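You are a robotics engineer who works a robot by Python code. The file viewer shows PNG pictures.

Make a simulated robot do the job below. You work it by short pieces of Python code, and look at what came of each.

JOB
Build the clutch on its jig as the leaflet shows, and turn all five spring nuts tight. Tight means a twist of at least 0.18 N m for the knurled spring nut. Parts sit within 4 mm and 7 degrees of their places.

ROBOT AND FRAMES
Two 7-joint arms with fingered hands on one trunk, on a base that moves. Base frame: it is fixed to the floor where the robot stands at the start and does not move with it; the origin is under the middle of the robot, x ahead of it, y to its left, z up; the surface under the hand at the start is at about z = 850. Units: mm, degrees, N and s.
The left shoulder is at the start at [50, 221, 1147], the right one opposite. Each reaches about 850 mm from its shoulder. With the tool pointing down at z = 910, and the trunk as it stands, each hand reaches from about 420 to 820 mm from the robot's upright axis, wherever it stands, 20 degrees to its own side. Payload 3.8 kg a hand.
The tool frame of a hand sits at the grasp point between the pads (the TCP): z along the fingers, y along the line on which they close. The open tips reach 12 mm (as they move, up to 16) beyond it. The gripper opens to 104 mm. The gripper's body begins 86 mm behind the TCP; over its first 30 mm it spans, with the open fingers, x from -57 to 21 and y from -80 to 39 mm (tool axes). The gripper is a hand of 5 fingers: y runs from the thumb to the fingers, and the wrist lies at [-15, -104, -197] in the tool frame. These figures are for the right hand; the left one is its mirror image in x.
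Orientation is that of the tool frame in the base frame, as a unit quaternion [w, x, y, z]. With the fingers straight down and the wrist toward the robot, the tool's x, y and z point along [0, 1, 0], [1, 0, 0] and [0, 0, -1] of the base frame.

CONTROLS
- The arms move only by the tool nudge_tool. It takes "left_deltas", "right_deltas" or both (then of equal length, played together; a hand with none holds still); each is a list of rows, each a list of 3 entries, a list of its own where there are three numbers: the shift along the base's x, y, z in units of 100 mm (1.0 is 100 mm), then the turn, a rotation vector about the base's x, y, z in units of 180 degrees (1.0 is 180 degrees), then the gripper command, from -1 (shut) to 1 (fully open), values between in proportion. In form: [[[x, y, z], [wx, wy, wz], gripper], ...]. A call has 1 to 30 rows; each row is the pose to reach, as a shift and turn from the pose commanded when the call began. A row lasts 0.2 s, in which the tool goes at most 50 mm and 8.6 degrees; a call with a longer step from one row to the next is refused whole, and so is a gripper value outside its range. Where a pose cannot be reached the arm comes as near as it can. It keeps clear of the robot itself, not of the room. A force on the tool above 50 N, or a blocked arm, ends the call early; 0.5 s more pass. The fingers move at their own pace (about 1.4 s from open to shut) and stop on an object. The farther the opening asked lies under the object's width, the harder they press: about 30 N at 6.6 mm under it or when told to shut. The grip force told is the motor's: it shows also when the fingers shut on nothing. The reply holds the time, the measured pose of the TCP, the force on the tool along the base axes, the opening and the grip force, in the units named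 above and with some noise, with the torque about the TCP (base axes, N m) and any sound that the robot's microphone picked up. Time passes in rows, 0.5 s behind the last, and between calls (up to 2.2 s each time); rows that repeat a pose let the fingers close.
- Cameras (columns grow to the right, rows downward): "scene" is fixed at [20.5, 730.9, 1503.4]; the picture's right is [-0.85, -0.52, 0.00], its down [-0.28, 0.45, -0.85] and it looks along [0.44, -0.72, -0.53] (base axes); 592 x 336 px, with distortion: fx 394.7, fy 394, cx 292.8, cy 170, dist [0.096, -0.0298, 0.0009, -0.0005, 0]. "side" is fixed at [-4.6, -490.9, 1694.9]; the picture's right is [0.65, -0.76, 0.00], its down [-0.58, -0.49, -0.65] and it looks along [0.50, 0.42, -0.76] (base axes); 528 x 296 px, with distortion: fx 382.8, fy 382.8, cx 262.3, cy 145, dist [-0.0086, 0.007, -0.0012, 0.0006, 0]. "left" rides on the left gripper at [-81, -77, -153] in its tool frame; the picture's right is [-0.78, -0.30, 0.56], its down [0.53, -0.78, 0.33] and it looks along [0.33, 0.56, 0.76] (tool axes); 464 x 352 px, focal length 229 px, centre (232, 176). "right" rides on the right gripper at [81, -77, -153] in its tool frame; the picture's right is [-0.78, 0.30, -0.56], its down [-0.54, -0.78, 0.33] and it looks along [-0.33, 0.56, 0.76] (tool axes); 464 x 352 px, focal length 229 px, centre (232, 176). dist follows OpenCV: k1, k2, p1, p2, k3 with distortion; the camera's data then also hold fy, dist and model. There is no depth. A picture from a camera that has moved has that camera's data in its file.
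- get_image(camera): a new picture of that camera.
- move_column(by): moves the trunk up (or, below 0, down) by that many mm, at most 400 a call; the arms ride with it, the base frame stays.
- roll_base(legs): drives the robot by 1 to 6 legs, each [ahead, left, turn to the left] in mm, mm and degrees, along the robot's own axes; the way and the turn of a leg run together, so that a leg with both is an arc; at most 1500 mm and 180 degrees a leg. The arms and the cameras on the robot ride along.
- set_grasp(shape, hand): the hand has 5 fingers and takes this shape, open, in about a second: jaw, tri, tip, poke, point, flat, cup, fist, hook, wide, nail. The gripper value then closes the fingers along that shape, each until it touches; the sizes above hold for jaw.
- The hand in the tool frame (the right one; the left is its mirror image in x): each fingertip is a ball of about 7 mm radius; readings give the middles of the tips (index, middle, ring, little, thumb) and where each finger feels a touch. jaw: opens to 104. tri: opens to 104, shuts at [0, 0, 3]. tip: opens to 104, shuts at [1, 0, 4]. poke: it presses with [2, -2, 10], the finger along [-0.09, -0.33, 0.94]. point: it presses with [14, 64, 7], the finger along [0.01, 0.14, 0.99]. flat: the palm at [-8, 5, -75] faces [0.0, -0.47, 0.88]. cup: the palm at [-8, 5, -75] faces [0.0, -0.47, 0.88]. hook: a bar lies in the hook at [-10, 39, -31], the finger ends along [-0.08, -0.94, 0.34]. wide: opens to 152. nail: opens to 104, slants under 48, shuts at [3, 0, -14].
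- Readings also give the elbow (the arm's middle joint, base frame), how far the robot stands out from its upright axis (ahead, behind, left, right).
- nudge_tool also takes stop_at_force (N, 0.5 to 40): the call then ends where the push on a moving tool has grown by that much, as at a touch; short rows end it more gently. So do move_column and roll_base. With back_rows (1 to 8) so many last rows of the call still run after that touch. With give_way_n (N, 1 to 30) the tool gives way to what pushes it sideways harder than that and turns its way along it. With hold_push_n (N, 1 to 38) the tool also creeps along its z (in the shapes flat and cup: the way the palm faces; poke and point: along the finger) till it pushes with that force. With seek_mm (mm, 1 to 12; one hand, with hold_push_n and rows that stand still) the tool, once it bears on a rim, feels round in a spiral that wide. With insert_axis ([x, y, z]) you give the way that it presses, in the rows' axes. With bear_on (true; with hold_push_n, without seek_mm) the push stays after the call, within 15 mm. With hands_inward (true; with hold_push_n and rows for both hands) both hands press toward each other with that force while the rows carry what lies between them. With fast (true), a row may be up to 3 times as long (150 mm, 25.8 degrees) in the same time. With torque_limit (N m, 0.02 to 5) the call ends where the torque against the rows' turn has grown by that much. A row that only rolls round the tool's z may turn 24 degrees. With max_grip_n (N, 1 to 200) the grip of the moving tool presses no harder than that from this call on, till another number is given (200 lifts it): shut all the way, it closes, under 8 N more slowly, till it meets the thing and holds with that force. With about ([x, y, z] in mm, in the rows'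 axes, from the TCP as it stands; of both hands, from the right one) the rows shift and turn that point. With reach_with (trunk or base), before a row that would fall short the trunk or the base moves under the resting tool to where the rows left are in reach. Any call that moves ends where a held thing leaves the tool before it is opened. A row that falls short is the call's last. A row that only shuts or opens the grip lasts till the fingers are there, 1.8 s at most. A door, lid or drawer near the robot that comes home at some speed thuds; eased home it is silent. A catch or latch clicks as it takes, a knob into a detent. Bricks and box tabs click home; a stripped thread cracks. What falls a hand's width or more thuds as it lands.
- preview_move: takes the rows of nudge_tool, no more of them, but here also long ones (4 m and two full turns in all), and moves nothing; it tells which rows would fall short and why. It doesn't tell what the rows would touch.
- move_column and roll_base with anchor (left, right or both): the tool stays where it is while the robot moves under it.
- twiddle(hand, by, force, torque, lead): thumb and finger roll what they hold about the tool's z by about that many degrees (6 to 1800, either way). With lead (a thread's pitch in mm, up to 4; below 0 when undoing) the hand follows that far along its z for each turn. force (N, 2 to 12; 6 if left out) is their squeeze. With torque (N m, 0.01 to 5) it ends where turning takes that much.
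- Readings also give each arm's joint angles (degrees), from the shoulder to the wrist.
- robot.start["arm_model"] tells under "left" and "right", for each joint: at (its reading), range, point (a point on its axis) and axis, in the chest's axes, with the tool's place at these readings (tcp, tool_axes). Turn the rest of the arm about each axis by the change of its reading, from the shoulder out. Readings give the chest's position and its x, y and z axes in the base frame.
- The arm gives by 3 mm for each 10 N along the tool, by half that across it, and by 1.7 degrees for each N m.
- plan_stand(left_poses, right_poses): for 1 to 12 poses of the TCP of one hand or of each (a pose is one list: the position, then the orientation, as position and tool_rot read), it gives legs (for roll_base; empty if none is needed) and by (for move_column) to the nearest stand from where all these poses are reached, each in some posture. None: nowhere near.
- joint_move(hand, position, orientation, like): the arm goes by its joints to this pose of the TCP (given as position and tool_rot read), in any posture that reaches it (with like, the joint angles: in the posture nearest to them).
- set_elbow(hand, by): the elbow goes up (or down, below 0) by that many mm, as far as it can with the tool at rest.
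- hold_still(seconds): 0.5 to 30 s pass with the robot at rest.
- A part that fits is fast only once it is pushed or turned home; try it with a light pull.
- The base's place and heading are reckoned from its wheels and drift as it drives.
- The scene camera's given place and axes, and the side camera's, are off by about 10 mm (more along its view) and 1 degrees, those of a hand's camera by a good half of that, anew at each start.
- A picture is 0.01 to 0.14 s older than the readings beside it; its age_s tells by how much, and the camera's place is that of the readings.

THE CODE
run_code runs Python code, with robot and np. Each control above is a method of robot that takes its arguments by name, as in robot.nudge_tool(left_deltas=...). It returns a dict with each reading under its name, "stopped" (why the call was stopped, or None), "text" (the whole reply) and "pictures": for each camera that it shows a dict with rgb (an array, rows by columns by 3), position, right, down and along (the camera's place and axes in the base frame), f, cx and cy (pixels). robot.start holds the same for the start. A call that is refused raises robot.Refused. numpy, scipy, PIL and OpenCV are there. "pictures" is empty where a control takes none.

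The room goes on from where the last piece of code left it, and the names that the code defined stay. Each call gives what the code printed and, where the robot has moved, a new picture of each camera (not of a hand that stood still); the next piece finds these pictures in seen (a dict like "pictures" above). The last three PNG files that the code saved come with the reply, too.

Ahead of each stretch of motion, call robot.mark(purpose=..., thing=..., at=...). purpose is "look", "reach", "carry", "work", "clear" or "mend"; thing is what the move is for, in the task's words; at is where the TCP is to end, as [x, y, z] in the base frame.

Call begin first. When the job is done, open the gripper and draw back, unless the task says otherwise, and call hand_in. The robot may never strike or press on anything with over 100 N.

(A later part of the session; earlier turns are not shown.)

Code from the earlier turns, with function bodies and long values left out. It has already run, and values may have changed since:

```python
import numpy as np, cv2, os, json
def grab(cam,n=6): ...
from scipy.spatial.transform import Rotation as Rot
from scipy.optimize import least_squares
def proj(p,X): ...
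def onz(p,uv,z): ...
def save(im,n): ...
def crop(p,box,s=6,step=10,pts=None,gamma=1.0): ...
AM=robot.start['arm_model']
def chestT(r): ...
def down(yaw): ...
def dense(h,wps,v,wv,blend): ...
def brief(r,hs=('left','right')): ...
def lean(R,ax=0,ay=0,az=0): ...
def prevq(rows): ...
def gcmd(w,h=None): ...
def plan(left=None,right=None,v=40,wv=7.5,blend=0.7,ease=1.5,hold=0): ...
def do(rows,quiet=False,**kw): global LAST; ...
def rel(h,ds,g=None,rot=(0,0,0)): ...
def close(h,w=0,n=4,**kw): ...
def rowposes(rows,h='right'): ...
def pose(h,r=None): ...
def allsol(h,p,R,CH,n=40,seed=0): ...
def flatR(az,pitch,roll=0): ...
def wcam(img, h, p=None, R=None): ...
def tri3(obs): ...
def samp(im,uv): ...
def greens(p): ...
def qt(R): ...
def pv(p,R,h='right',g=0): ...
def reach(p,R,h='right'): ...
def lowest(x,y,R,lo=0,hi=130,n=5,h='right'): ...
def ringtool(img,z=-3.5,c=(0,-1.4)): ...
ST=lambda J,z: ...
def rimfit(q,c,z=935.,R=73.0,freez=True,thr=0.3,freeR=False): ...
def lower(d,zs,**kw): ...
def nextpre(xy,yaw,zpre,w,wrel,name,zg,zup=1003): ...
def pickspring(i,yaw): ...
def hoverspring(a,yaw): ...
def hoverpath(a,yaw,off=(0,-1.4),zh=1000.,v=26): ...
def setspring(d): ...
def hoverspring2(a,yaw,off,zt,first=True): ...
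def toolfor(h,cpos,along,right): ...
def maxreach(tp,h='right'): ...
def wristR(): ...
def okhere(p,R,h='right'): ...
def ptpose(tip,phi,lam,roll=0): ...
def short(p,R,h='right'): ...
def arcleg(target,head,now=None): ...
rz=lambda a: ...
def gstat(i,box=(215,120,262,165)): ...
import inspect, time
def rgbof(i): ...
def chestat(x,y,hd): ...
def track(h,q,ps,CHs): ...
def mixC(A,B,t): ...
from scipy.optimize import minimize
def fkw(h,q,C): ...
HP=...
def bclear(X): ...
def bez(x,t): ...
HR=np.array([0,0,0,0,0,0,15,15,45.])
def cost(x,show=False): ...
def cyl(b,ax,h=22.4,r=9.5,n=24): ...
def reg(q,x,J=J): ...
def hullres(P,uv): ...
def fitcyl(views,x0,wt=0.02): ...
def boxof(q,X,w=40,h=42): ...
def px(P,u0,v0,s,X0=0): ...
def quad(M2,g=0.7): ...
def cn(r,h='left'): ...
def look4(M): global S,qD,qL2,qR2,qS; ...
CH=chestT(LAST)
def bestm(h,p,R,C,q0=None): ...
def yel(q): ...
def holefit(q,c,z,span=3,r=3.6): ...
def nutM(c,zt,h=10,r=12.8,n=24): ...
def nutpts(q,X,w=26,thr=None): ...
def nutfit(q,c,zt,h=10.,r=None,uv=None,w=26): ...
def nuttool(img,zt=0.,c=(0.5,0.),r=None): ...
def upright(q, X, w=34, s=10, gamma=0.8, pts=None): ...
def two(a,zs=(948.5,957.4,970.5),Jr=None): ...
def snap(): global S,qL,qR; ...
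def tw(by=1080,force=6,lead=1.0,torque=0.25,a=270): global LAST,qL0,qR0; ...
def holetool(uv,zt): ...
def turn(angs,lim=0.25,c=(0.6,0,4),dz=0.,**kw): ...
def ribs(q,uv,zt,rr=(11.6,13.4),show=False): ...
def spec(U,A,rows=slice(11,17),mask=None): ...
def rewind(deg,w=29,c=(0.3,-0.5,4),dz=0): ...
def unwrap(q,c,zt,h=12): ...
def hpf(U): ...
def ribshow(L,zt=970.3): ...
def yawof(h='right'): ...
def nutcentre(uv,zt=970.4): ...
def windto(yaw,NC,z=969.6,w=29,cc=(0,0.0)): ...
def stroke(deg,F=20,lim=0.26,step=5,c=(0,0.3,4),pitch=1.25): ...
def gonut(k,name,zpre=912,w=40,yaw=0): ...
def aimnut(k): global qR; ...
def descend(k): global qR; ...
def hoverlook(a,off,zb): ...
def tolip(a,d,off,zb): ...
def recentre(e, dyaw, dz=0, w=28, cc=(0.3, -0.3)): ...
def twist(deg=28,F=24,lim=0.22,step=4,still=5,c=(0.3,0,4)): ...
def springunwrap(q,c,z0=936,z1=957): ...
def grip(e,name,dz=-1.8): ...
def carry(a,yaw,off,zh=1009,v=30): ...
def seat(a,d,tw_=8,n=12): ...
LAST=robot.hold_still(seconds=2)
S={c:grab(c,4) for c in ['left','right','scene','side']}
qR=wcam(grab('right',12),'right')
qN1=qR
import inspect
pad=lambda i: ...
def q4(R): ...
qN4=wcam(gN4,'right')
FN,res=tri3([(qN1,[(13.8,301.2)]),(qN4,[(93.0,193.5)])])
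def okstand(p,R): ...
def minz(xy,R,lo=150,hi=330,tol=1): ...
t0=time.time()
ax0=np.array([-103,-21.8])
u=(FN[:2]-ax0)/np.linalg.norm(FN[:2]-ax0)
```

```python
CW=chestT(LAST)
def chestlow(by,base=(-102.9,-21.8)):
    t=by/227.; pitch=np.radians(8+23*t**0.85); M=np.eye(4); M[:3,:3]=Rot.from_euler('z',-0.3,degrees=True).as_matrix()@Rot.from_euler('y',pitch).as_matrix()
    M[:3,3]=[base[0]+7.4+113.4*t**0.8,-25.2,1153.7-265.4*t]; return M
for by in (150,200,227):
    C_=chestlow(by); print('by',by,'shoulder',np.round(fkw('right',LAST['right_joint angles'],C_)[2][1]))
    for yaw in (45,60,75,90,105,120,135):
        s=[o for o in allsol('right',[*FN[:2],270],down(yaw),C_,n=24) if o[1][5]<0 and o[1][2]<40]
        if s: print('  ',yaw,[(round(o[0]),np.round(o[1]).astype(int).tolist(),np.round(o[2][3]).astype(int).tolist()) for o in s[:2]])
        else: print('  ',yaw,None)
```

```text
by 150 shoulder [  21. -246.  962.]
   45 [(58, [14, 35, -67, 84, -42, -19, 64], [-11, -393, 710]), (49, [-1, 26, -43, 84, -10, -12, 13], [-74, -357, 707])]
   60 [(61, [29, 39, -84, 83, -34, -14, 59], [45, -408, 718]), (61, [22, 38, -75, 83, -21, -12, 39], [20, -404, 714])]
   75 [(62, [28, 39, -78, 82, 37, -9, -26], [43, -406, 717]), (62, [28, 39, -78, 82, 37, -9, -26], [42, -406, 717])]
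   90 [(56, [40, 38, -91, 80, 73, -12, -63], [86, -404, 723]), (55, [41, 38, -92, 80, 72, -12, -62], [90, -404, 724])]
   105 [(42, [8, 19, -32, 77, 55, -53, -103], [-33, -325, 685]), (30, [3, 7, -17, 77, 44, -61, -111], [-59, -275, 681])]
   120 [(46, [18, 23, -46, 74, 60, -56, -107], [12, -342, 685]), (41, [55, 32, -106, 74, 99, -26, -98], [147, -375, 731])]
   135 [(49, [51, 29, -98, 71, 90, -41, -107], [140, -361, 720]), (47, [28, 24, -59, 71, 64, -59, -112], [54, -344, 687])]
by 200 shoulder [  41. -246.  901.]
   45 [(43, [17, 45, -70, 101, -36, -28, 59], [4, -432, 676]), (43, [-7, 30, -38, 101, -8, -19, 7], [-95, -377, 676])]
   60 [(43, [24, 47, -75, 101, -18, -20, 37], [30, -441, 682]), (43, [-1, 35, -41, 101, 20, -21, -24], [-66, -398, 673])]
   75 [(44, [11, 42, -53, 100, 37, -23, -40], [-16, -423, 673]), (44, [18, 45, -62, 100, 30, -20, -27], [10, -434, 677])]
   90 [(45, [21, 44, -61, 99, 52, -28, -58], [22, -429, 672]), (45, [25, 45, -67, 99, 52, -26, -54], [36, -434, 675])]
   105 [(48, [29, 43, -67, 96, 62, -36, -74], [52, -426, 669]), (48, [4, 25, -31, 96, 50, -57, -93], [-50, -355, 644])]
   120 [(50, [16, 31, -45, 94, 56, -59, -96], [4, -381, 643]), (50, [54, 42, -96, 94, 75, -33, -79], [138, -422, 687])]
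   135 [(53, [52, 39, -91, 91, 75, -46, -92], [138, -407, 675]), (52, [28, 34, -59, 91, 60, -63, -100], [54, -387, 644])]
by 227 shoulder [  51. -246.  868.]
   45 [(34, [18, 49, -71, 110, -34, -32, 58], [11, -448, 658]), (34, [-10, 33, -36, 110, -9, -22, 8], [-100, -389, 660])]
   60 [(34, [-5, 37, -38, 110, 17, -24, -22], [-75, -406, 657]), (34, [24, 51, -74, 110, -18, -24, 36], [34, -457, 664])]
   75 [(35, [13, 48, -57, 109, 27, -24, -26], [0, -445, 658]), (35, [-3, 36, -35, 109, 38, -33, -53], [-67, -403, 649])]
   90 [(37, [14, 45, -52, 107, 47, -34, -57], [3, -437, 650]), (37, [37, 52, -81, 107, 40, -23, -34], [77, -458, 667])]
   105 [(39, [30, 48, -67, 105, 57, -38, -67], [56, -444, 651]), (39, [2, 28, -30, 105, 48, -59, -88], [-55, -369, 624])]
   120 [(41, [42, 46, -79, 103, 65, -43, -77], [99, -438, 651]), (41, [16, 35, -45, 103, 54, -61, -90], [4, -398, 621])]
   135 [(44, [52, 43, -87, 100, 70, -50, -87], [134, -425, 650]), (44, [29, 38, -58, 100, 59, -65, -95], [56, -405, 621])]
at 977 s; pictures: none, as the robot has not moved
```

```python
CH=CW; rg=np.array(AM['right']['range']); q0=np.array(LAST['right_joint angles']); tt=np.linspace(0,1,25)
Rg=down(100); pe=np.array([150,-122,510.])
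sol=[o for o in allsol('right',pe,Rg,CH,n=40) if o[1][5]<-10 and -90<o[1][2]<0]
for o in sol[:5]: print(round(o[0]),np.round(o[1]),np.round(o[2][3]))
qe=min(sol,key=lambda o:abs(o[1][2]+55))[1]
def cost2(x,show=False):
    Q=bez(x,tt); c=20*np.sum(np.diff(Q,axis=0)**2)/1e4; P=[]
    for t,qq in zip(tt,Q):
        p,R,pts=fkw('right',qq,CH); X=HP@R.T+p; d=(bclear(X)-HR).min(); P.append(p)
        c+=(max(0,55-d)/6)**2+np.sum((np.maximum(0,14-np.minimum(qq-rg[:,0],rg[:,1]-qq))/4)**2)
        rr=np.hypot(X[:,0]+100,X[:,1]+22); c+=(np.max(np.maximum(0,np.where(X[:,2]>760,320,240)-rr))/10)**2
        if show: print(np.round(p),np.round(R[:,2],2),np.round(qq),round(d),'el',np.round(pts[3]),'wr',np.round(X[8]),'cam',np.round(X[6]))
    return c+20*np.sum(np.diff(P,axis=0)**2)/3e5
x0=np.r_[q0+(qe-q0)/3,q0+2*(qe-q0)/3]
sB=minimize(cost2,x0,method='BFGS',options=dict(maxiter=60)); print(sB.fun); cost2(sB.x,True)
```

```text
58 [ 36.  42. -89.  83.  90. -29. -80.] [  54. -418.  938.]
37 [ -5.  14. -19.  83.  50. -67. -99.] [ -94. -307.  863.]
32 [  -6.    9.  -13.   83.   45.  -71. -102.] [-102. -283.  861.]
7.996738658679998
[ 274. -266. 1000.] [ 0. -0. -1.] [ 76.  84. -58. 120. 121. -75. -51.] 62 el [  -0. -534. 1141.] wr [ 280. -370. 1197.] cam [ 187. -335. 1153.]
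[ 244. -275.  980.] [-0.08 -0.02 -1.  ] [ 73.  88. -60. 123. 123. -76. -51.] 65 el [ -19. -538. 1147.] wr [ 266. -376. 1178.] cam [ 170. -342. 1141.]
[ 218. -282.  963.] [-0.16 -0.03 -0.99] [ 71.  91. -61. 125. 124. -76. -52.] 78 el [ -36. -539. 1153.] wr [ 254. -382. 1160.] cam [ 155. -347. 1130.]
[ 196. -288.  948.] [-0.22 -0.03 -0.97] [ 69.  94. -63. 127. 125. -75. -52.] 62 el [ -49. -540. 1158.] wr [ 243. -387. 1142.] cam [ 143. -351. 1118.]
[ 178. -291.  933.] [-0.27 -0.02 -0.96] [ 67.  97. -65. 128. 125. -74. -53.] 55 el [ -59. -540. 1163.] wr [ 233. -392. 1124.] cam [ 133. -353. 1106.]
[ 165. -294.  918.] [-0.31 -0.01 -0.95] [ 64.  99. -66. 129. 125. -72. -53.] 55 el [ -66. -539. 1168.] wr [ 225. -397. 1107.] cam [ 125. -355. 1093.]
[ 155. -297.  902.] [-0.34 -0.   -0.94] [ 62. 100. -68. 129. 125. -70. -54.] 60 el [ -71. -539. 1171.] wr [ 217. -401. 1089.] cam [ 119. -357. 1078.]
[ 148. -300.  886.] [-0.36  0.01 -0.93] [ 60. 101. -69. 129. 124. -67. -54.] 66 el [ -73. -539. 1173.] wr [ 211. -406. 1072.] cam [ 113. -358. 1063.]
[ 143. -303.  868.] [-0.37  0.01 -0.93] [ 58. 101. -71. 129. 123. -65. -55.] 70 el [ -73. -538. 1173.] wr [ 206. -410. 1054.] cam [ 109. -359. 1046.]
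[ 141. -306.  850.] [-0.38  0.02 -0.93] [ 56. 100. -73. 128. 122. -61. -55.] 69 el [ -72. -539. 1172.] wr [ 201. -413. 1036.] cam [ 106. -360. 1028.]
[ 140. -309.  829.] [-0.37  0.02 -0.93] [ 54. 100. -74. 127. 120. -58. -56.] 71 el [ -68. -539. 1169.] wr [ 197. -416. 1017.] cam [ 104. -361. 1008.]
[ 141. -312.  808.] [-0.36  0.02 -0.93] [ 52.  98. -76. 125. 119. -55. -57.] 72 el [ -64. -539. 1164.] wr [ 194. -419.  997.] cam [ 102. -362.  986.]
[ 143. -315.  785.] [-0.35  0.01 -0.94] [ 50.  97. -77. 123. 117. -51. -58.] 67 el [ -57. -540. 1157.] wr [ 191. -420.  976.] cam [ 100. -362.  963.]
[ 145. -317.  761.] [-0.33  0.   -0.94] [ 48.  94. -79. 121. 114. -48. -59.] 59 el [ -50. -540. 1147.] wr [ 189. -420.  954.] cam [  98. -361.  939.]
[ 147. -318.  736.] [-0.31 -0.01 -0.95] [ 46.  92. -80. 119. 112. -45. -60.] 55 el [ -42. -539. 1135.] wr [ 187. -418.  931.] cam [  96. -360.  913.]
[ 149. -317.  710.] [-0.28 -0.03 -0.96] [ 45.  89. -81. 116. 110. -41. -61.] 55 el [ -33. -538. 1122.] wr [ 185. -415.  907.] cam [  94. -358.  886.]
[ 152. -313.  683.] [-0.25 -0.04 -0.97] [ 43.  85. -83. 113. 107. -38. -63.] 57 el [ -24. -535. 1106.] wr [ 183. -408.  883.] cam [  92. -353.  859.]
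[ 153. -306.  657.] [-0.22 -0.05 -0.97] [ 42.  81. -84. 110. 105. -36. -64.] 58 el [ -14. -530. 1088.] wr [ 182. -399.  858.] cam [  90. -347.  831.]
[ 155. -294.  631.] [-0.19 -0.06 -0.98] [ 40.  76. -85. 106. 103. -33. -66.] 59 el [  -4. -524. 1068.] wr [ 181. -387.  832.] cam [  88. -338.  803.]
[ 156. -279.  605.] [-0.16 -0.07 -0.99] [ 39.  72. -86. 103. 100. -31. -68.] 59 el [   6. -515. 1047.] wr [ 181. -370.  807.] cam [  86. -327.  775.]
[ 156. -258.  581.] [-0.12 -0.07 -0.99] [ 38.  66. -87.  99.  98. -30. -70.] 60 el [  16. -502. 1025.] wr [ 180. -350.  783.] cam [  85. -312.  748.]
[ 156. -232.  558.] [-0.09 -0.06 -0.99] [ 37.  61. -87.  95.  96. -28. -72.] 60 el [  26. -487. 1002.] wr [ 180. -325.  760.] cam [  83. -293.  723.]
[ 155. -201.  539.] [-0.06 -0.05 -1.  ] [ 37.  55. -88.  91.  94. -28. -75.] 59 el [  35. -468.  980.] wr [ 181. -296.  739.] cam [  83. -270.  699.]
[ 153. -164.  522.] [-0.03 -0.03 -1.  ] [ 36.  48. -89.  87.  92. -28. -77.] 58 el [  45. -445.  958.] wr [ 182. -261.  721.] cam [  83. -243.  679.]
[ 150. -122.  510.] [ 0. -0. -1.] [ 36.  42. -89.  83.  90. -29. -80.] 57 el [  54. -418.  938.] wr [ 183. -222.  707.] cam [  84. -212.  663.]
at 977 s; pictures: none, as the robot has not moved
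```

```python
Q=bez(sB.x,np.linspace(0,1,13))[1:]
WD=[fkw('right',q,CH)[:2] for q in Q]
pl,Rl=pose('left')
rows=plan(right=[(p,R,34) for p,R in WD],left=[(pl+[-3,6,60],Rl),([400,214,1185],flatR(270,10))],v=40,wv=7.5,blend=0.5,ease=1.5)
prevq(rows)
print(min((bclear(HP@R.T+p)-HR).min() for p,R in rowposes(rows)))
```

```text
[18, 18] ['every row is in reach']
51.9581573371124
at 977 s; pictures: scene, side
```

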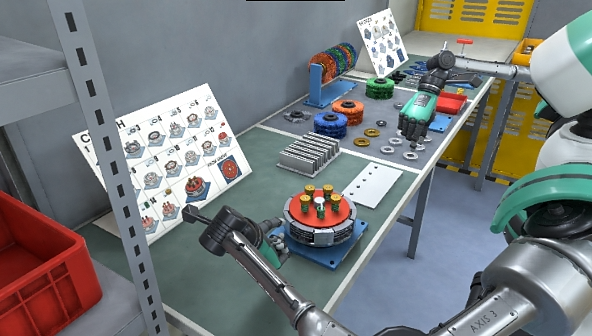

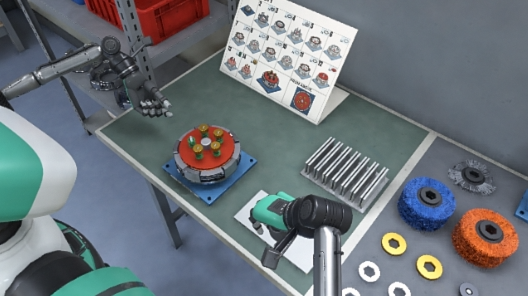

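```python
robot.mark(purpose='mend',thing='fallen spring nut',at=[139,-103,270])
r=do(rows); print(r['right_elbow'],r['left_elbow'],r['chest position'])
gN5=grab('right',10); qN5=wcam(gN5,'right')
uv=proj(qN5,FN[None]); c=uv[0].astype(int)
save(crop(qN5,(max(0,c[0]-40),max(0,c[1]-40),c[0]+40,min(352,c[1]+40)),10,10,pts=uv,gamma=0.8),'a.png')
```

```text
t 980.9 stopped: None
  left [ 400.2  213.1 1183.8] z [-0.   -0.98 -0.18] y [-0.    0.18 -0.98] F [0.5, -1.3, -0.5] M [0.0, 0.01, 0.02] w 19.1 gf 0.0 q [  89   59  -45   80  120 -106  125]
  right [ 150.4 -121.3  509.8] z [ 0.  0. -1.] y [-0.17  0.98 -0.  ] F [-0.2, -0.7, 0.6] M [-0.01, -0.01, -0.02] w 34.0 gf 0.0 q [ 42  41 -97  84  96 -25 -81]
  > left joints allow a turn about the tool's z of: [220.0, -30.0]
  > right joints allow a turn about the tool's z of: [10.0, -180.0]
[74.2, -419.2, 946.5] [115.7, 435.7, 1139.8] [-95.6, -25.2, 1152.6]
at 981 s; pictures: scene, right, left, side, a.png
```

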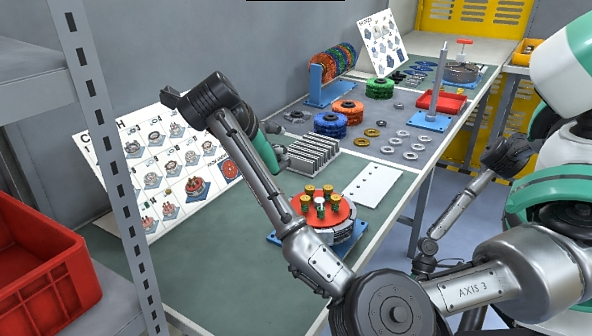

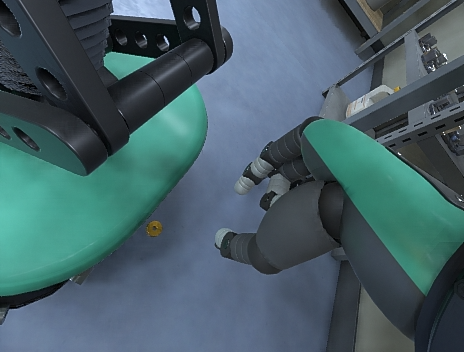

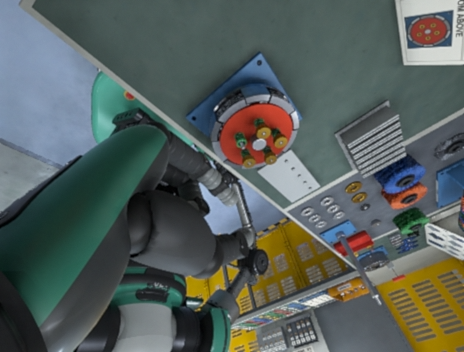

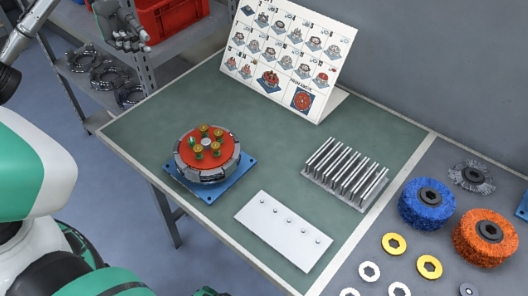

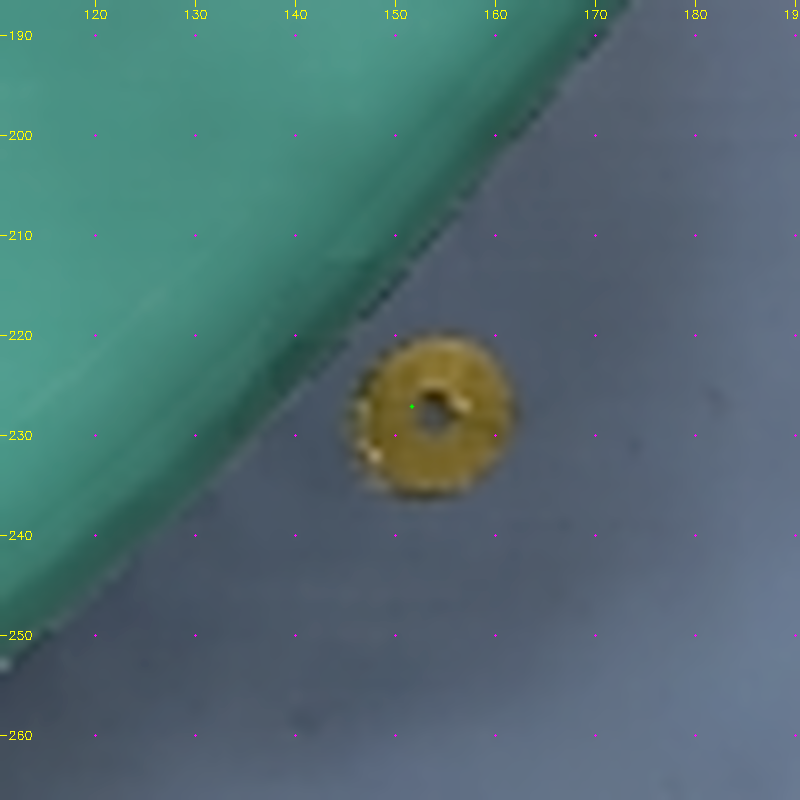

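```python
FN,res=tri3([(qN1,[(13.8,301.2)]),(qN4,[(93.0,193.5)]),(qN5,[(154.6,227.5)])]); print(FN,res)
for z in (262,268,274,280):
    x,n,N,sel=nutfit(qN5,np.ravel(onz(qN5,[(154.6,227.5)],z))[:2],z,h=12,w=14); print(z,np.round(x,2),n,N)
pl,Rl=pose('left'); bys=(0,40,80,120,160)
track('left',np.array(LAST['left_joint angles']),[(pl-[0,0,b],Rl) for b in bys],[chestlow(b) for b in bys])
pr,Rr=pose('right')
track('right',np.array(LAST['right_joint angles']),[(pr-[0,0,b],Rr) for b in bys],[chestlow(b) for b in bys])
```

```text
[ 140.34 -104.46  278.93] [[0.2, 0.3], [0.6, -0.2], [-0.8, -0.2]]
262 [144.42 -98.96  11.9 ] 67 67
268 [ 143.57 -100.64   11.7 ] 67 67
274 [ 142.72 -102.33   11.5 ] 67 67
280 [ 141.87 -104.02   11.3 ] 67 67
[ 400.  213. 1184.] [-0.   -0.98 -0.18] [  88.   59.  -45.   81.  120. -105.  125.] 0.0 el [ 114.  435. 1140.] wr [ 386.  389. 1321.]
[ 400.  213. 1144.] [-0.   -0.98 -0.18] [  91.   63.  -42.   87.  123. -105.  128.] 0.1 el [ 125.  446. 1088.] wr [ 386.  389. 1281.]
[ 400.  213. 1104.] [-0.   -0.98 -0.18] [  94.   65.  -39.   91.  125. -106.  131.] 0.0 el [ 134.  453. 1039.] wr [ 386.  389. 1241.]
[ 400.  213. 1064.] [-0.   -0.98 -0.18] [  97.   67.  -36.   94.  127. -106.  133.] 0.0 el [143. 458. 990.] wr [ 386.  389. 1201.]
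[ 400.  213. 1024.] [-0.   -0.98 -0.18] [ 100.   69.  -34.   96.  129. -107.  135.] 0.0 el [151. 462. 942.] wr [ 386.  389. 1161.]
[ 150. -121.  510.] [ 0.  0. -1.] [ 42.  41. -98.  83.  95. -25. -81.] 0.0 el [  72. -417.  947.] wr [ 183. -222.  707.]
[ 150. -121.  470.] [ 0.  0. -1.] [ 47.  44. -99.  90.  87. -22. -72.] 0.1 el [  91. -431.  904.] wr [ 183. -222.  667.]
[ 150. -121.  430.] [ 0.  0. -1.] [  50.   47. -100.   95.   79.  -21.  -65.] 0.0 el [ 103. -441.  859.] wr [ 183. -222.  627.]
[ 150. -121.  390.] [ 0.  0. -1.] [ 52.  49. -99.  99.  72. -22. -59.] 0.0 el [ 110. -450.  813.] wr [ 183. -222.  587.]
[ 150. -121.  350.] [ 0.  0. -1.] [ 53.  52. -98. 103.  65. -22. -54.] 0.0 el [ 115. -457.  767.] wr [ 183. -222.  547.]
at 981 s; pictures: none, as the robot has not moved
```

```python
r=robot.move_column(by=-160); LAST=r; brief(r,['left','right']); print(r['chest position'],r['chest axes'][0],r['stands out'],r['left_elbow'],r['right_elbow'])
gN6=grab('right',10); qN6=wcam(gN6,'right')
uv=proj(qN6,FN[None]); c=uv[0].astype(int)
save(crop(qN6,(max(0,c[0]-30),max(0,c[1]-30),c[0]+30,min(352,c[1]+30)),12,10,pts=uv,gamma=0.8),'a.png')
```

```text
t 983.4 stopped: None
  left [ 399.4  213.5 1028.2] z [ 0.   -0.98 -0.18] y [ 0.    0.18 -0.98] F [0.0, -0.3, 0.0] M [0.0, -0.06, 0.01] w 19.1 gf 0.1 q [  89   60  -21   94  121 -112  138]
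  right [ 151.8 -121.4  351.8] z [ 0.  0. -1.] y [-0.17  0.99  0.  ] F [0.3, -0.2, -0.3] M [0.01, 0.02, 0.0] w 34.0 gf 0.0 q [ 28  48 -68  99  68 -35 -70]
[-25.7, -24.6, 974.6] [0.9242, -0.0049, -0.3819] [539.0, 385.0, 542.0, 495.0] [164.8, 445.1, 923.8] [40.2, -446.0, 744.5]
at 983 s; pictures: scene, right, left, side, a.png
```

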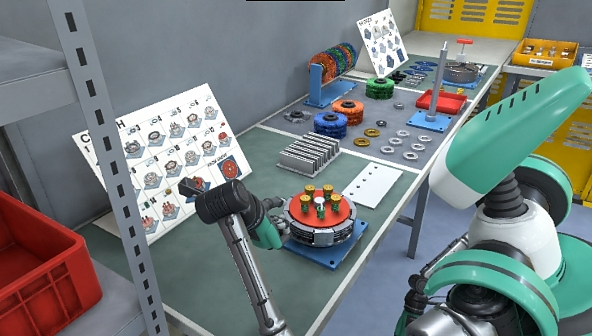

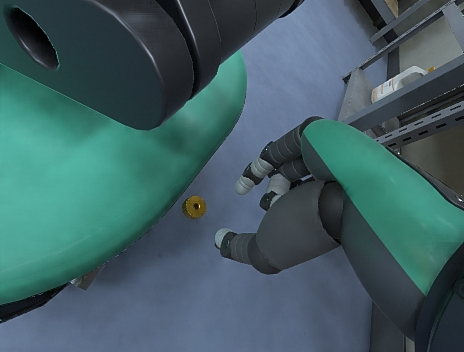

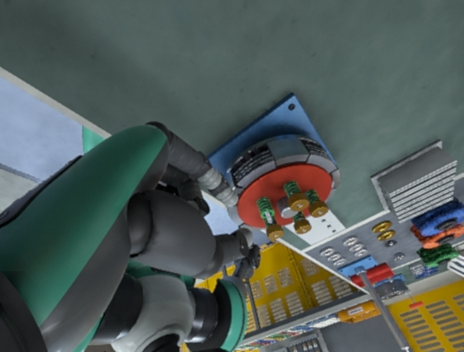

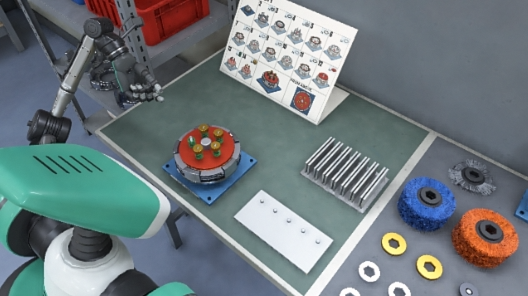

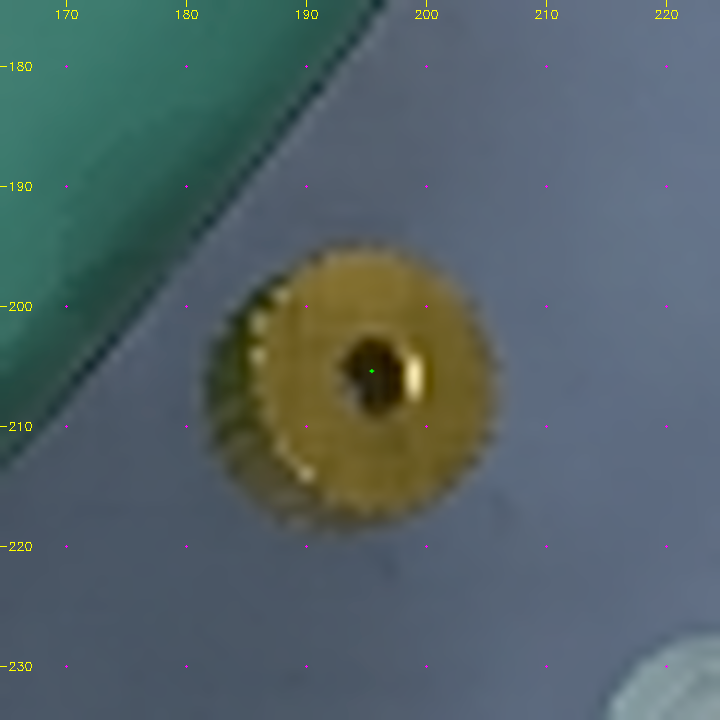

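```python
print(tri3([(qN5,[(154.6,227.5)]),(qN6,[(196.2,205.8)])]))
FN,res=tri3([(qN1,[(13.8,301.2)]),(qN4,[(93.0,193.5)]),(qN5,[(154.6,227.5)]),(qN6,[(196.2,205.8)])]); print(FN,res)
for z in (268,274,280,286):
    x,n,N,sel=nutfit(qN6,np.ravel(onz(qN6,[(196.2,205.8)],z))[:2],z,h=12,w=20); print(z,np.round(x,2),n,N)
pr,Rr=pose('right')
for z in (300,285,280,277,274,270):
    print(z,short([FN[0],FN[1],z],down(100)))
```

```text
(array([ 141.79, -103.29,  276.91]), [[-0.0, -0.0], [0.0, 0.0]])
[ 140.52 -104.69  279.98] [[0.3, 0.4], [0.7, -0.2], [-0.6, -0.1], [-0.3, -0.4]]
268 [143.85 -98.72  11.79] 83 99
274 [ 142.42 -101.59   11.42] 81 99
280 [ 140.99 -104.47   11.06] 80 99
286 [ 139.56 -107.36   10.7 ] 79 99
300 0
285 0
280 0
277 0
274 ('the arm would meet the', 4.0)
270 ('the arm would meet the', 8.0)
at 983 s; pictures: scene, side
```

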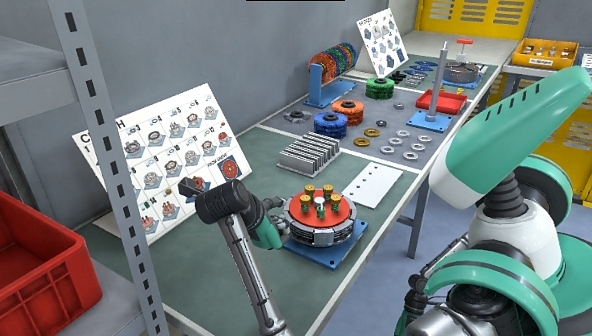

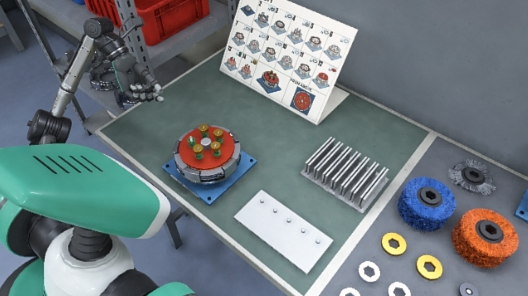

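```python
Rg=down(100); c=np.array([141.7,-103.3]); tg=np.array([*(c-Rg[:2,:2]@[0.7,0]),291.])
rows=plan(right=[(tg+[1,-2,22],Rg,38,22),(tg,Rg,38,10)],ease=1.5,blend=0.6,hold=0)
r=do(rows)
gN7=grab('right',10); qN7=wcam(gN7,'right'); pr,Rr=pose('right')
hc,s_=holefit(qN7,c,277.); uv7=proj(qN7,np.array([[*hc,277]])); print(hc,s_,uv7)
print(tri3([(qN5,[(154.6,227.5)]),(qN6,[(196.2,205.8)]),(qN7,uv7)]))
x,n,N,sel=nutfit(qN7,hc,277,h=12,w=24); print(np.round(x,2),n,N,'in tool',np.round(Rr.T@(np.r_[hc,277]-pr),2))
save(crop(qN7,(195,178,265,242),12,10,pts=proj(qN7,nutM(hc,277,12,r=12.1)),gamma=0.8),'a.png')
```

```text
t 985.0 stopped: None
  right [ 142.2 -105.3  290.2] z [ 0. -0. -1.] y [-0.17  0.99 -0.  ] F [-0.3, 0.2, -0.4] M [-0.03, -0.01, -0.01] w 38.6 gf 0.0 q [ 28  38 -70  84  71 -31 -79]
  > right joints allow a turn about the tool's z of: [40.0, -190.0]
[ 140.88 -107.08] 0.56 [[223.91 214.2 ]]
(array([ 143.26, -101.52,  270.09]), [[0.2, 0.3], [-0.8, 1.0], [0.7, -1.8]])
[ 141.6  -105.44   10.87] 93 135 in tool [ 1.6 -1.5 13.2]
at 985 s; pictures: scene, right, side, a.png
```

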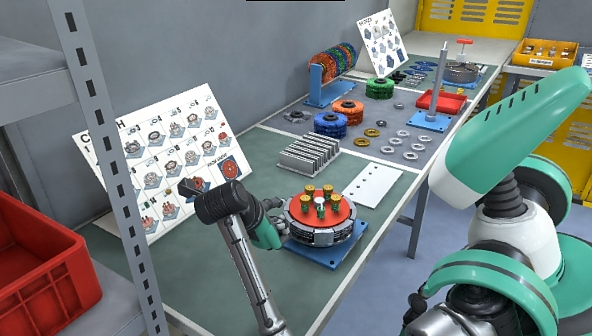

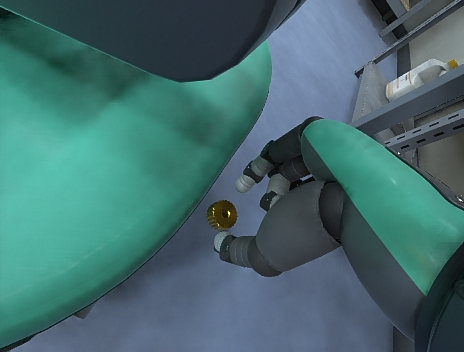

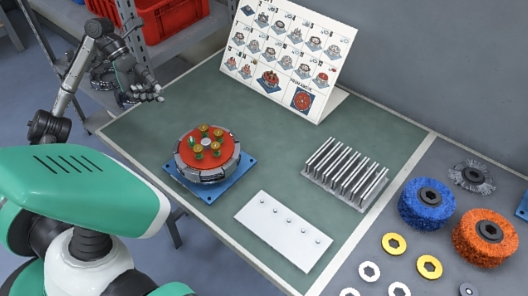

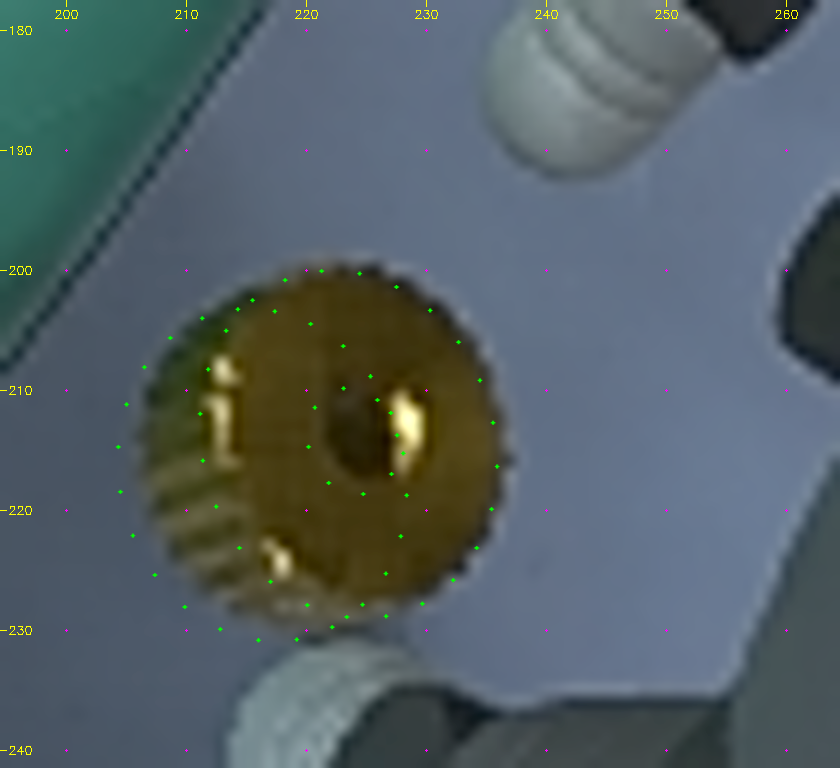

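```python
uv7=[(225.0,213.4)]
print(tri3([(qN5,[(154.6,227.5)]),(qN6,[(196.2,205.8)]),(qN7,uv7)]))
print(tri3([(qN6,[(196.2,205.8)]),(qN7,uv7)]))
for z in (271,274,277):
    hc=np.ravel(onz(qN7,uv7,z)); print(z,np.round(hc,1),'in tool',np.round(Rr.T@(hc-pr),2))
for z in (280,279,278,277,276,275):
    print(z,short([pr[0],pr[1],z],Rr))
print(LAST['right_fingertips'])
```

```text
(array([ 142.75, -102.24,  272.7 ]), [[0.1, 0.2], [-0.5, 0.7], [0.4, -1.3]])
(array([ 143.61, -101.16,  270.5 ]), [[-0.3, 0.9], [0.3, -1.1]])
271 [ 143.7 -102.5  271. ] in tool [-1.93  2.55 19.19]
274 [ 142.5 -104.2  274. ] in tool [-0.51  1.1  16.2 ]
277 [ 141.4 -105.8  277. ] in tool [ 0.91 -0.35 13.2 ]
280 0
279 0
278 0
277 0
276 0
275 0
[[-0.3, 26.0, 4.1], [-8.5, -4.8, -47.5], [-24.9, -7.1, -56.1], [-36.5, -8.1, -62.0], [0.6, -27.1, 2.6]]
at 985 s; pictures: scene, side
```

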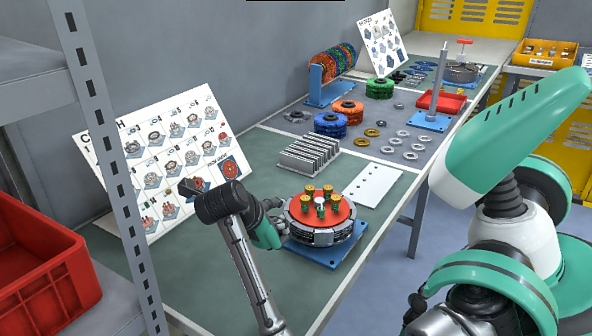

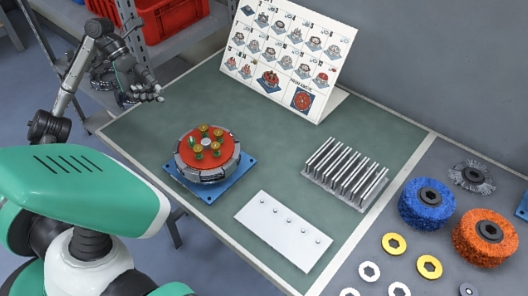

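```python
d=Rr[:2,:2]@np.array([-0.8,0.7])
rows=rel('right',[(d[0]*.5,d[1]*.5,-4),(d[0],d[1],-8),(d[0],d[1],-11),(d[0],d[1],-13),(d[0],d[1],-14.5),(d[0],d[1],-15.5)],g=35)
prevq(rows)
r=do(rows,stop_at_force=2.0); print(r['stopped'],r.get('right_touch'),r['right_fingertips'][0],r['right_fingertips'][4])
print([l for l in r['text'].split('\n') if not l.startswith(('left_','chest','right_'))])
gN8=grab('right',10); qN8=wcam(gN8,'right'); pr,Rr=pose('right')
save(crop(qN8,(200,178,268,242),12,10,gamma=0.8),'a.png')
```

```text
[6] ['every row is in reach']
t 986.3 stopped: None
  right [ 142.7 -103.2  276.3] z [ 0. -0. -1.] y [-0.17  0.99 -0.  ] F [-0.1, -0.6, 0.3] M [0.02, 0.02, 0.0] w 33.9 gf 0.2 q [ 28  36 -70  80  74 -30 -83]
  > right joints allow a turn about the tool's z of: [40.0, -180.0]
None None [0.1, 24.9, 3.2] [-0.4, -25.2, 3.1]
['clock: 986.3', "right joints allow a turn about the tool's z of: [40.0, -180.0]", 'trunk travel left (down, up): [-67.0, 390.0]', 'robot x, y, heading: [-103.0, -21.8, -0.2]', 'stands out: [541.0, 385.0, 542.0, 445.0]']
at 986 s; pictures: scene, right, side, a.png
```

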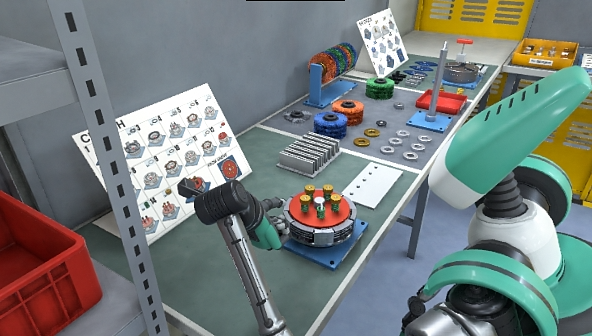

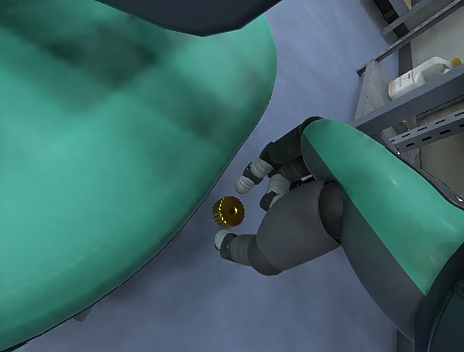

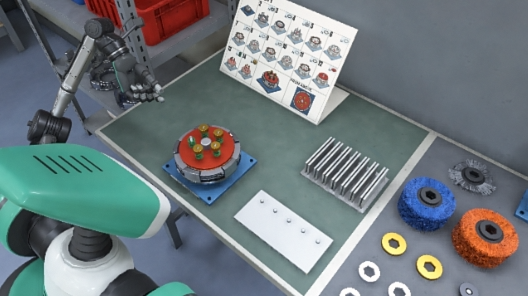

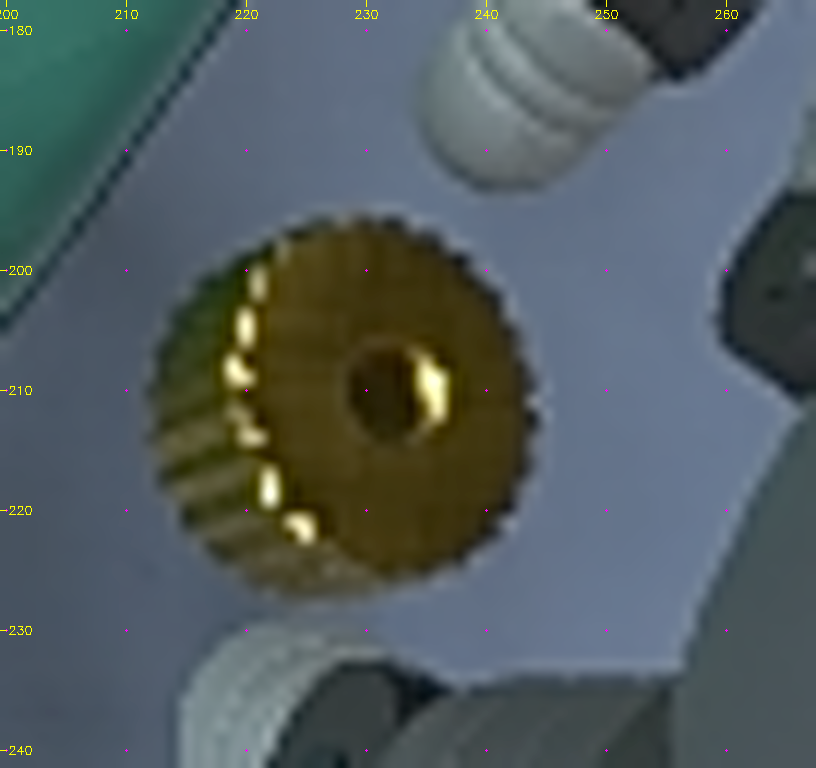

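```python
for dz in (0.5,1,1.5,2,3,4):
    print(dz,short([pr[0],pr[1],pr[2]-dz],Rr))
S['right']=gN8
for zt in (0,1.5,3): print(zt,holetool((232.1,210.2),zt))
print(tri3([(qN6,[(196.2,205.8)]),(qN7,uv7),(qN8,[(232.1,210.2)])]))
# size comparison with the tray picture of a held nut
for zt in (-2,0,2,4): print(zt,nuttool(gN8,zt=zt)[:3])
print(nuttool(dict(qR,cam='right'),zt=-0.8)[:3])
```

```text
0.5 0
1 0
1.5 0
2 0
3 0
4 ('the arm would meet the', 3.0)
0 [ 1.25 -2.  ]
1.5 [ 0.49 -1.22]
3 [-0.27 -0.43]
(array([ 144.11, -100.07,  268.44]), [[-0.2, 0.8], [0.1, -1.3], [0.2, 0.2]])
-2 (array([ 3.67, -2.5 , 11.11]), 110, 153)
0 (array([ 2.69, -1.48, 11.29]), 110, 153)
2 (array([ 1.7 , -0.46, 11.46]), 111, 153)
4 (array([ 0.71,  0.55, 11.63]), 111, 153)
(array([ 0.94,  0.26, 12.12]), 112, 150)
at 986 s; pictures: scene, side
```

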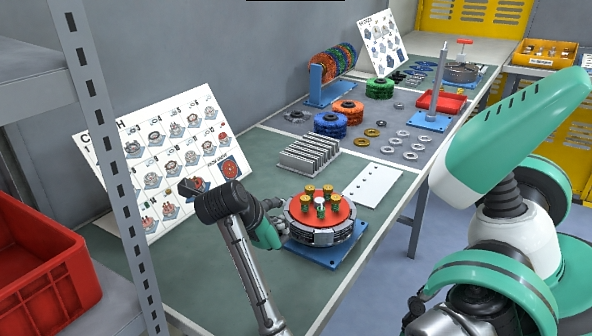

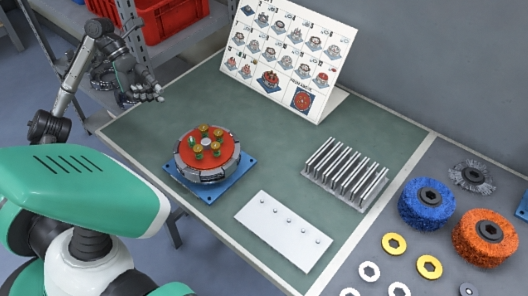

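```python
def outline(q,uvc,rpx,n=72):
    f=np.mean(q['stack'],0) if 'stack' in q else q['rgb'].astype(float)
    B=f[...,2]; out=[]
    for a in np.radians(np.arange(0,360,360/n)):
        u=np.array([np.cos(a),np.sin(a)]); rs=np.arange(rpx*0.7,rpx*1.3+2,0.1); pts=np.array(uvc)+rs[:,None]*u
        b=samp(B,pts); lo=np.percentile(b[:len(b)//3],30); hi=np.median(b[-15:])
        if hi-lo<25: continue
        k=np.where(b<(lo+hi)/2)[0]
        if len(k)==0: continue
        out.append(pts[k[-1]]+0.05*u)
    return np.array(out)
views=[(qN5,(153.7,228),8.3),(qN6,(193.8,206.7),12),(qN7,(221.6,214.4),15.4),(qN8,(228,211.4),16.2)]
OL=[outline(*v) for v in views]
for z in (262,266,270,274,278):
    rr=[]
    for (q,uvc,_),ol in zip(views,OL):
        c=np.ravel(onz(q,[uvc],z-6))[:2]
        s=least_squares(lambda x:hullres(proj(q,nutM(x[:2],z,12,x[2],48)[:96]),ol),[*c,12.],loss='cauchy',f_scale=0.4); rr.append(np.round(s.x,2).tolist())
    print(z,rr)
save(np.hstack([crop(q,(int(c[0])-22,int(c[1])-22,int(c[0])+22,int(c[1])+22),9,10,pts=ol) for (q,c,_),ol in zip(views,OL)]),'a.png')
```

```text
262 [[144.56, -99.68, 12.53], [145.21, -96.14, 12.8], [147.09, -97.45, 12.97], [146.41, -96.34, 12.97]]
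266 [[143.99, -100.81, 12.4], [144.28, -98.06, 12.55], [145.59, -99.6, 12.63], [144.81, -98.67, 12.6]]
270 [[143.42, -101.93, 12.26], [143.35, -99.98, 12.3], [144.08, -101.76, 12.29], [143.22, -101.0, 12.23]]
274 [[142.85, -103.05, 12.12], [142.41, -101.91, 12.06], [142.57, -103.92, 11.95], [141.62, -103.33, 11.86]]
278 [[142.28, -104.18, 11.99], [141.48, -103.83, 11.8], [141.07, -106.08, 11.61], [140.02, -105.66, 11.5]]
at 986 s; pictures: a.png
```

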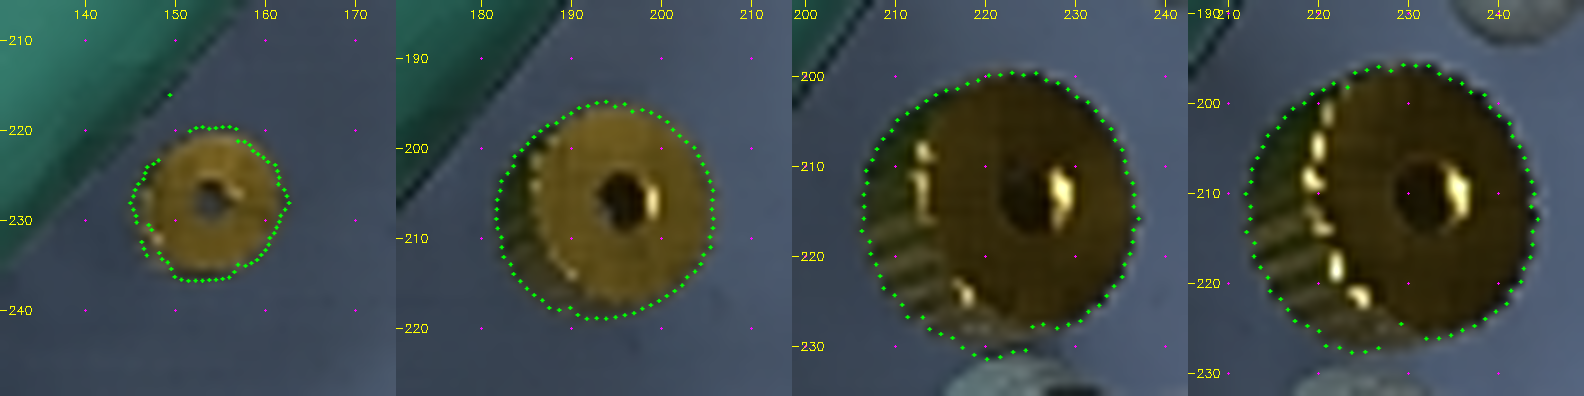

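```python
d=Rr[:2,:2]@np.array([-1.5,0.5])
rows={'right_deltas':[[[d[0]/100,d[1]/100,-0.02],[0,0,0],g] for g in (gcmd(32,'right'),gcmd(31,'right'))]}
r=do(rows); print(r['stopped'],[l for l in r['text'].split('\n') if 'short' in l])
r=close('right',0,5,max_grip_n=3); print(r['right_fingertips'][0],r['right_fingertips'][4])
gN9=grab('right',10); qN9=wcam(gN9,'right'); pr,Rr=pose('right')
save(crop(qN9,(200,178,268,242),12,10,gamma=0.8),'a.png')
tc=[robot.get_image(camera='right').get('right_touch') for i in range(6)]; print(tc)
```

```text
t 987.2 stopped: None
  right [ 143.4 -102.8  276.3] z [ 0. -0. -1.] y [-0.17  0.99 -0.  ] F [-0.4, -0.6, 0.3] M [-0.02, 0.02, -0.01] w 32.2 gf 0.0 q [ 28  36 -70  80  74 -30 -83]
  > right joints allow a turn about the tool's z of: [40.0, -180.0]
None []
t 988.7 stopped: None
  right [ 143.3 -102.8  276.4] z [ 0. -0. -1.] y [-0.17  0.99 -0.  ] F [0.2, 0.2, 0.6] M [0.01, 0.05, 0.02] w 18.3 gf 2.7 q [ 28  36 -70  80  74 -30 -83]
  > left_mean force: [-0.07, 0.21, 0.11]
  > right_mean force: [0.1, 0.26, -0.02]
  > right_touch: [[1.7, 11.8, 4.8], -, -, -, [-0.4, -13.2, 4.5]]
  > right joints allow a turn about the tool's z of: [40.0, -180.0]
[0.1, 17.0, 4.8] [-0.1, -19.2, 3.5]
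[None, None, None, None, None, None]
at 989 s; pictures: scene, right, side, a.png
```

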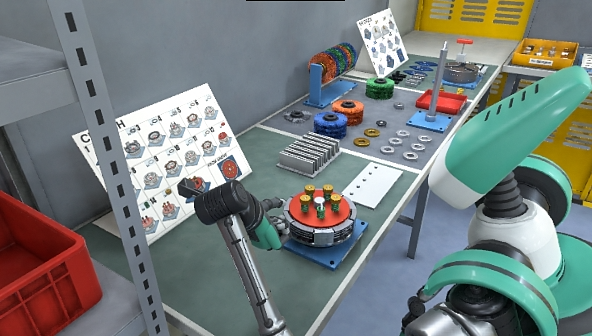

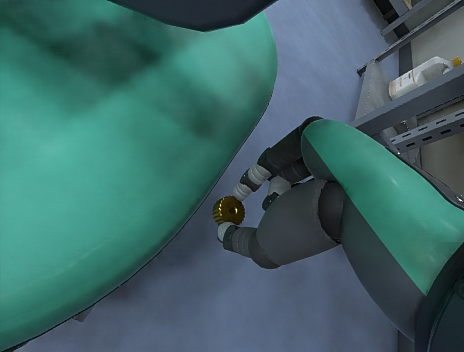

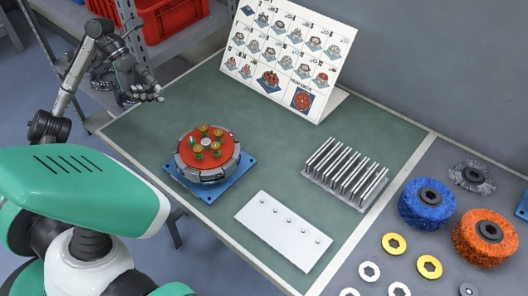

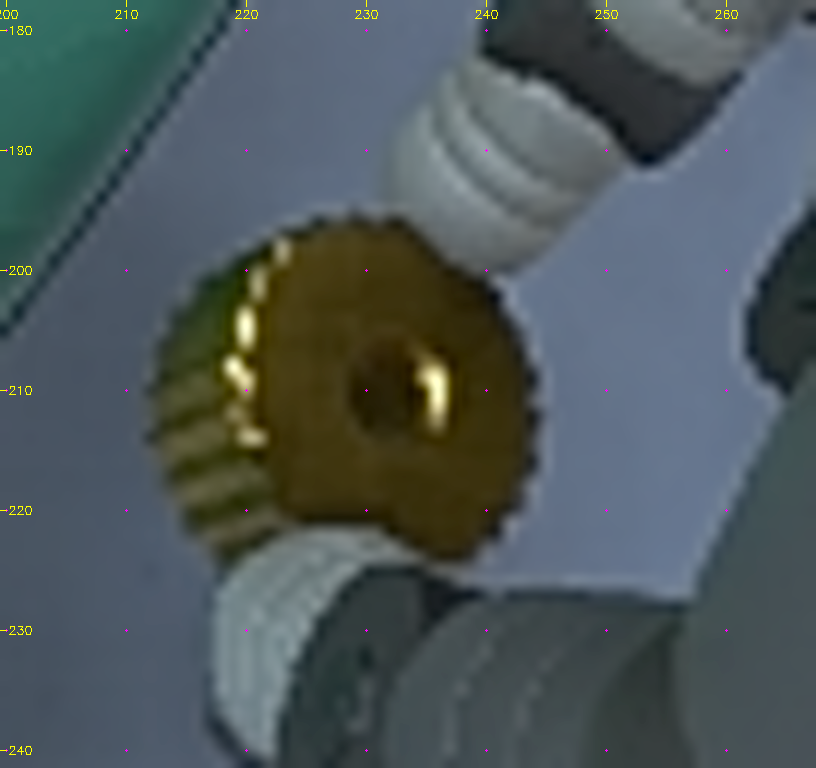

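```python
r=do(rel('right',[(0,0,0)]*2,g=31),quiet=True,max_grip_n=200)
r=do(rel('right',[(0,0,0)]*3,g=31),hold_push_n=2)
print([l for l in r['text'].split('\n') if not l.startswith(('left_','chest','right_'))],r['right_fingertips'][0],r['right_fingertips'][4])
gN9=grab('right',10); qN9=wcam(gN9,'right'); pr,Rr=pose('right')
save(crop(qN9,(200,178,268,242),12,10,gamma=0.8),'a.png')
```

```text
t 990.8 stopped: None
  right [ 143.4 -102.8  275.9] z [ 0. -0. -1.] y [-0.17  0.99 -0.  ] F [-0.5, 0.6, 0.4] M [-0.02, -0.02, 0.0] w 32.4 gf 0.0 q [ 28  35 -70  79  74 -30 -83]
  > left_mean force: [-0.45, -0.21, -0.16]
  > right_mean force: [0.12, 0.49, -0.23]
  > right hand out of reach, approached as far as the arm can: row 2 (row 2: the arm would meet the robot's body; short by 0.0 mm and 0.0 degrees)
  > right joints allow a turn about the tool's z of: [40.0, -180.0]
['clock: 990.8', "right hand out of reach, approached as far as the arm can: row 2 (row 2: the arm would meet the robot's body; short by 0.0 mm and 0.0 degrees)", "right joints allow a turn about the tool's z of: [40.0, -180.0]", 'trunk travel left (down, up): [-67.0, 390.0]', 'robot x, y, heading: [-103.0, -21.8, -0.2]', 'stands out: [541.0, 385.0, 542.0, 444.0]'] [1.3, 22.9, 3.6] [0.0, -22.8, 3.3]
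at 991 s; pictures: scene, right, side, a.png
```

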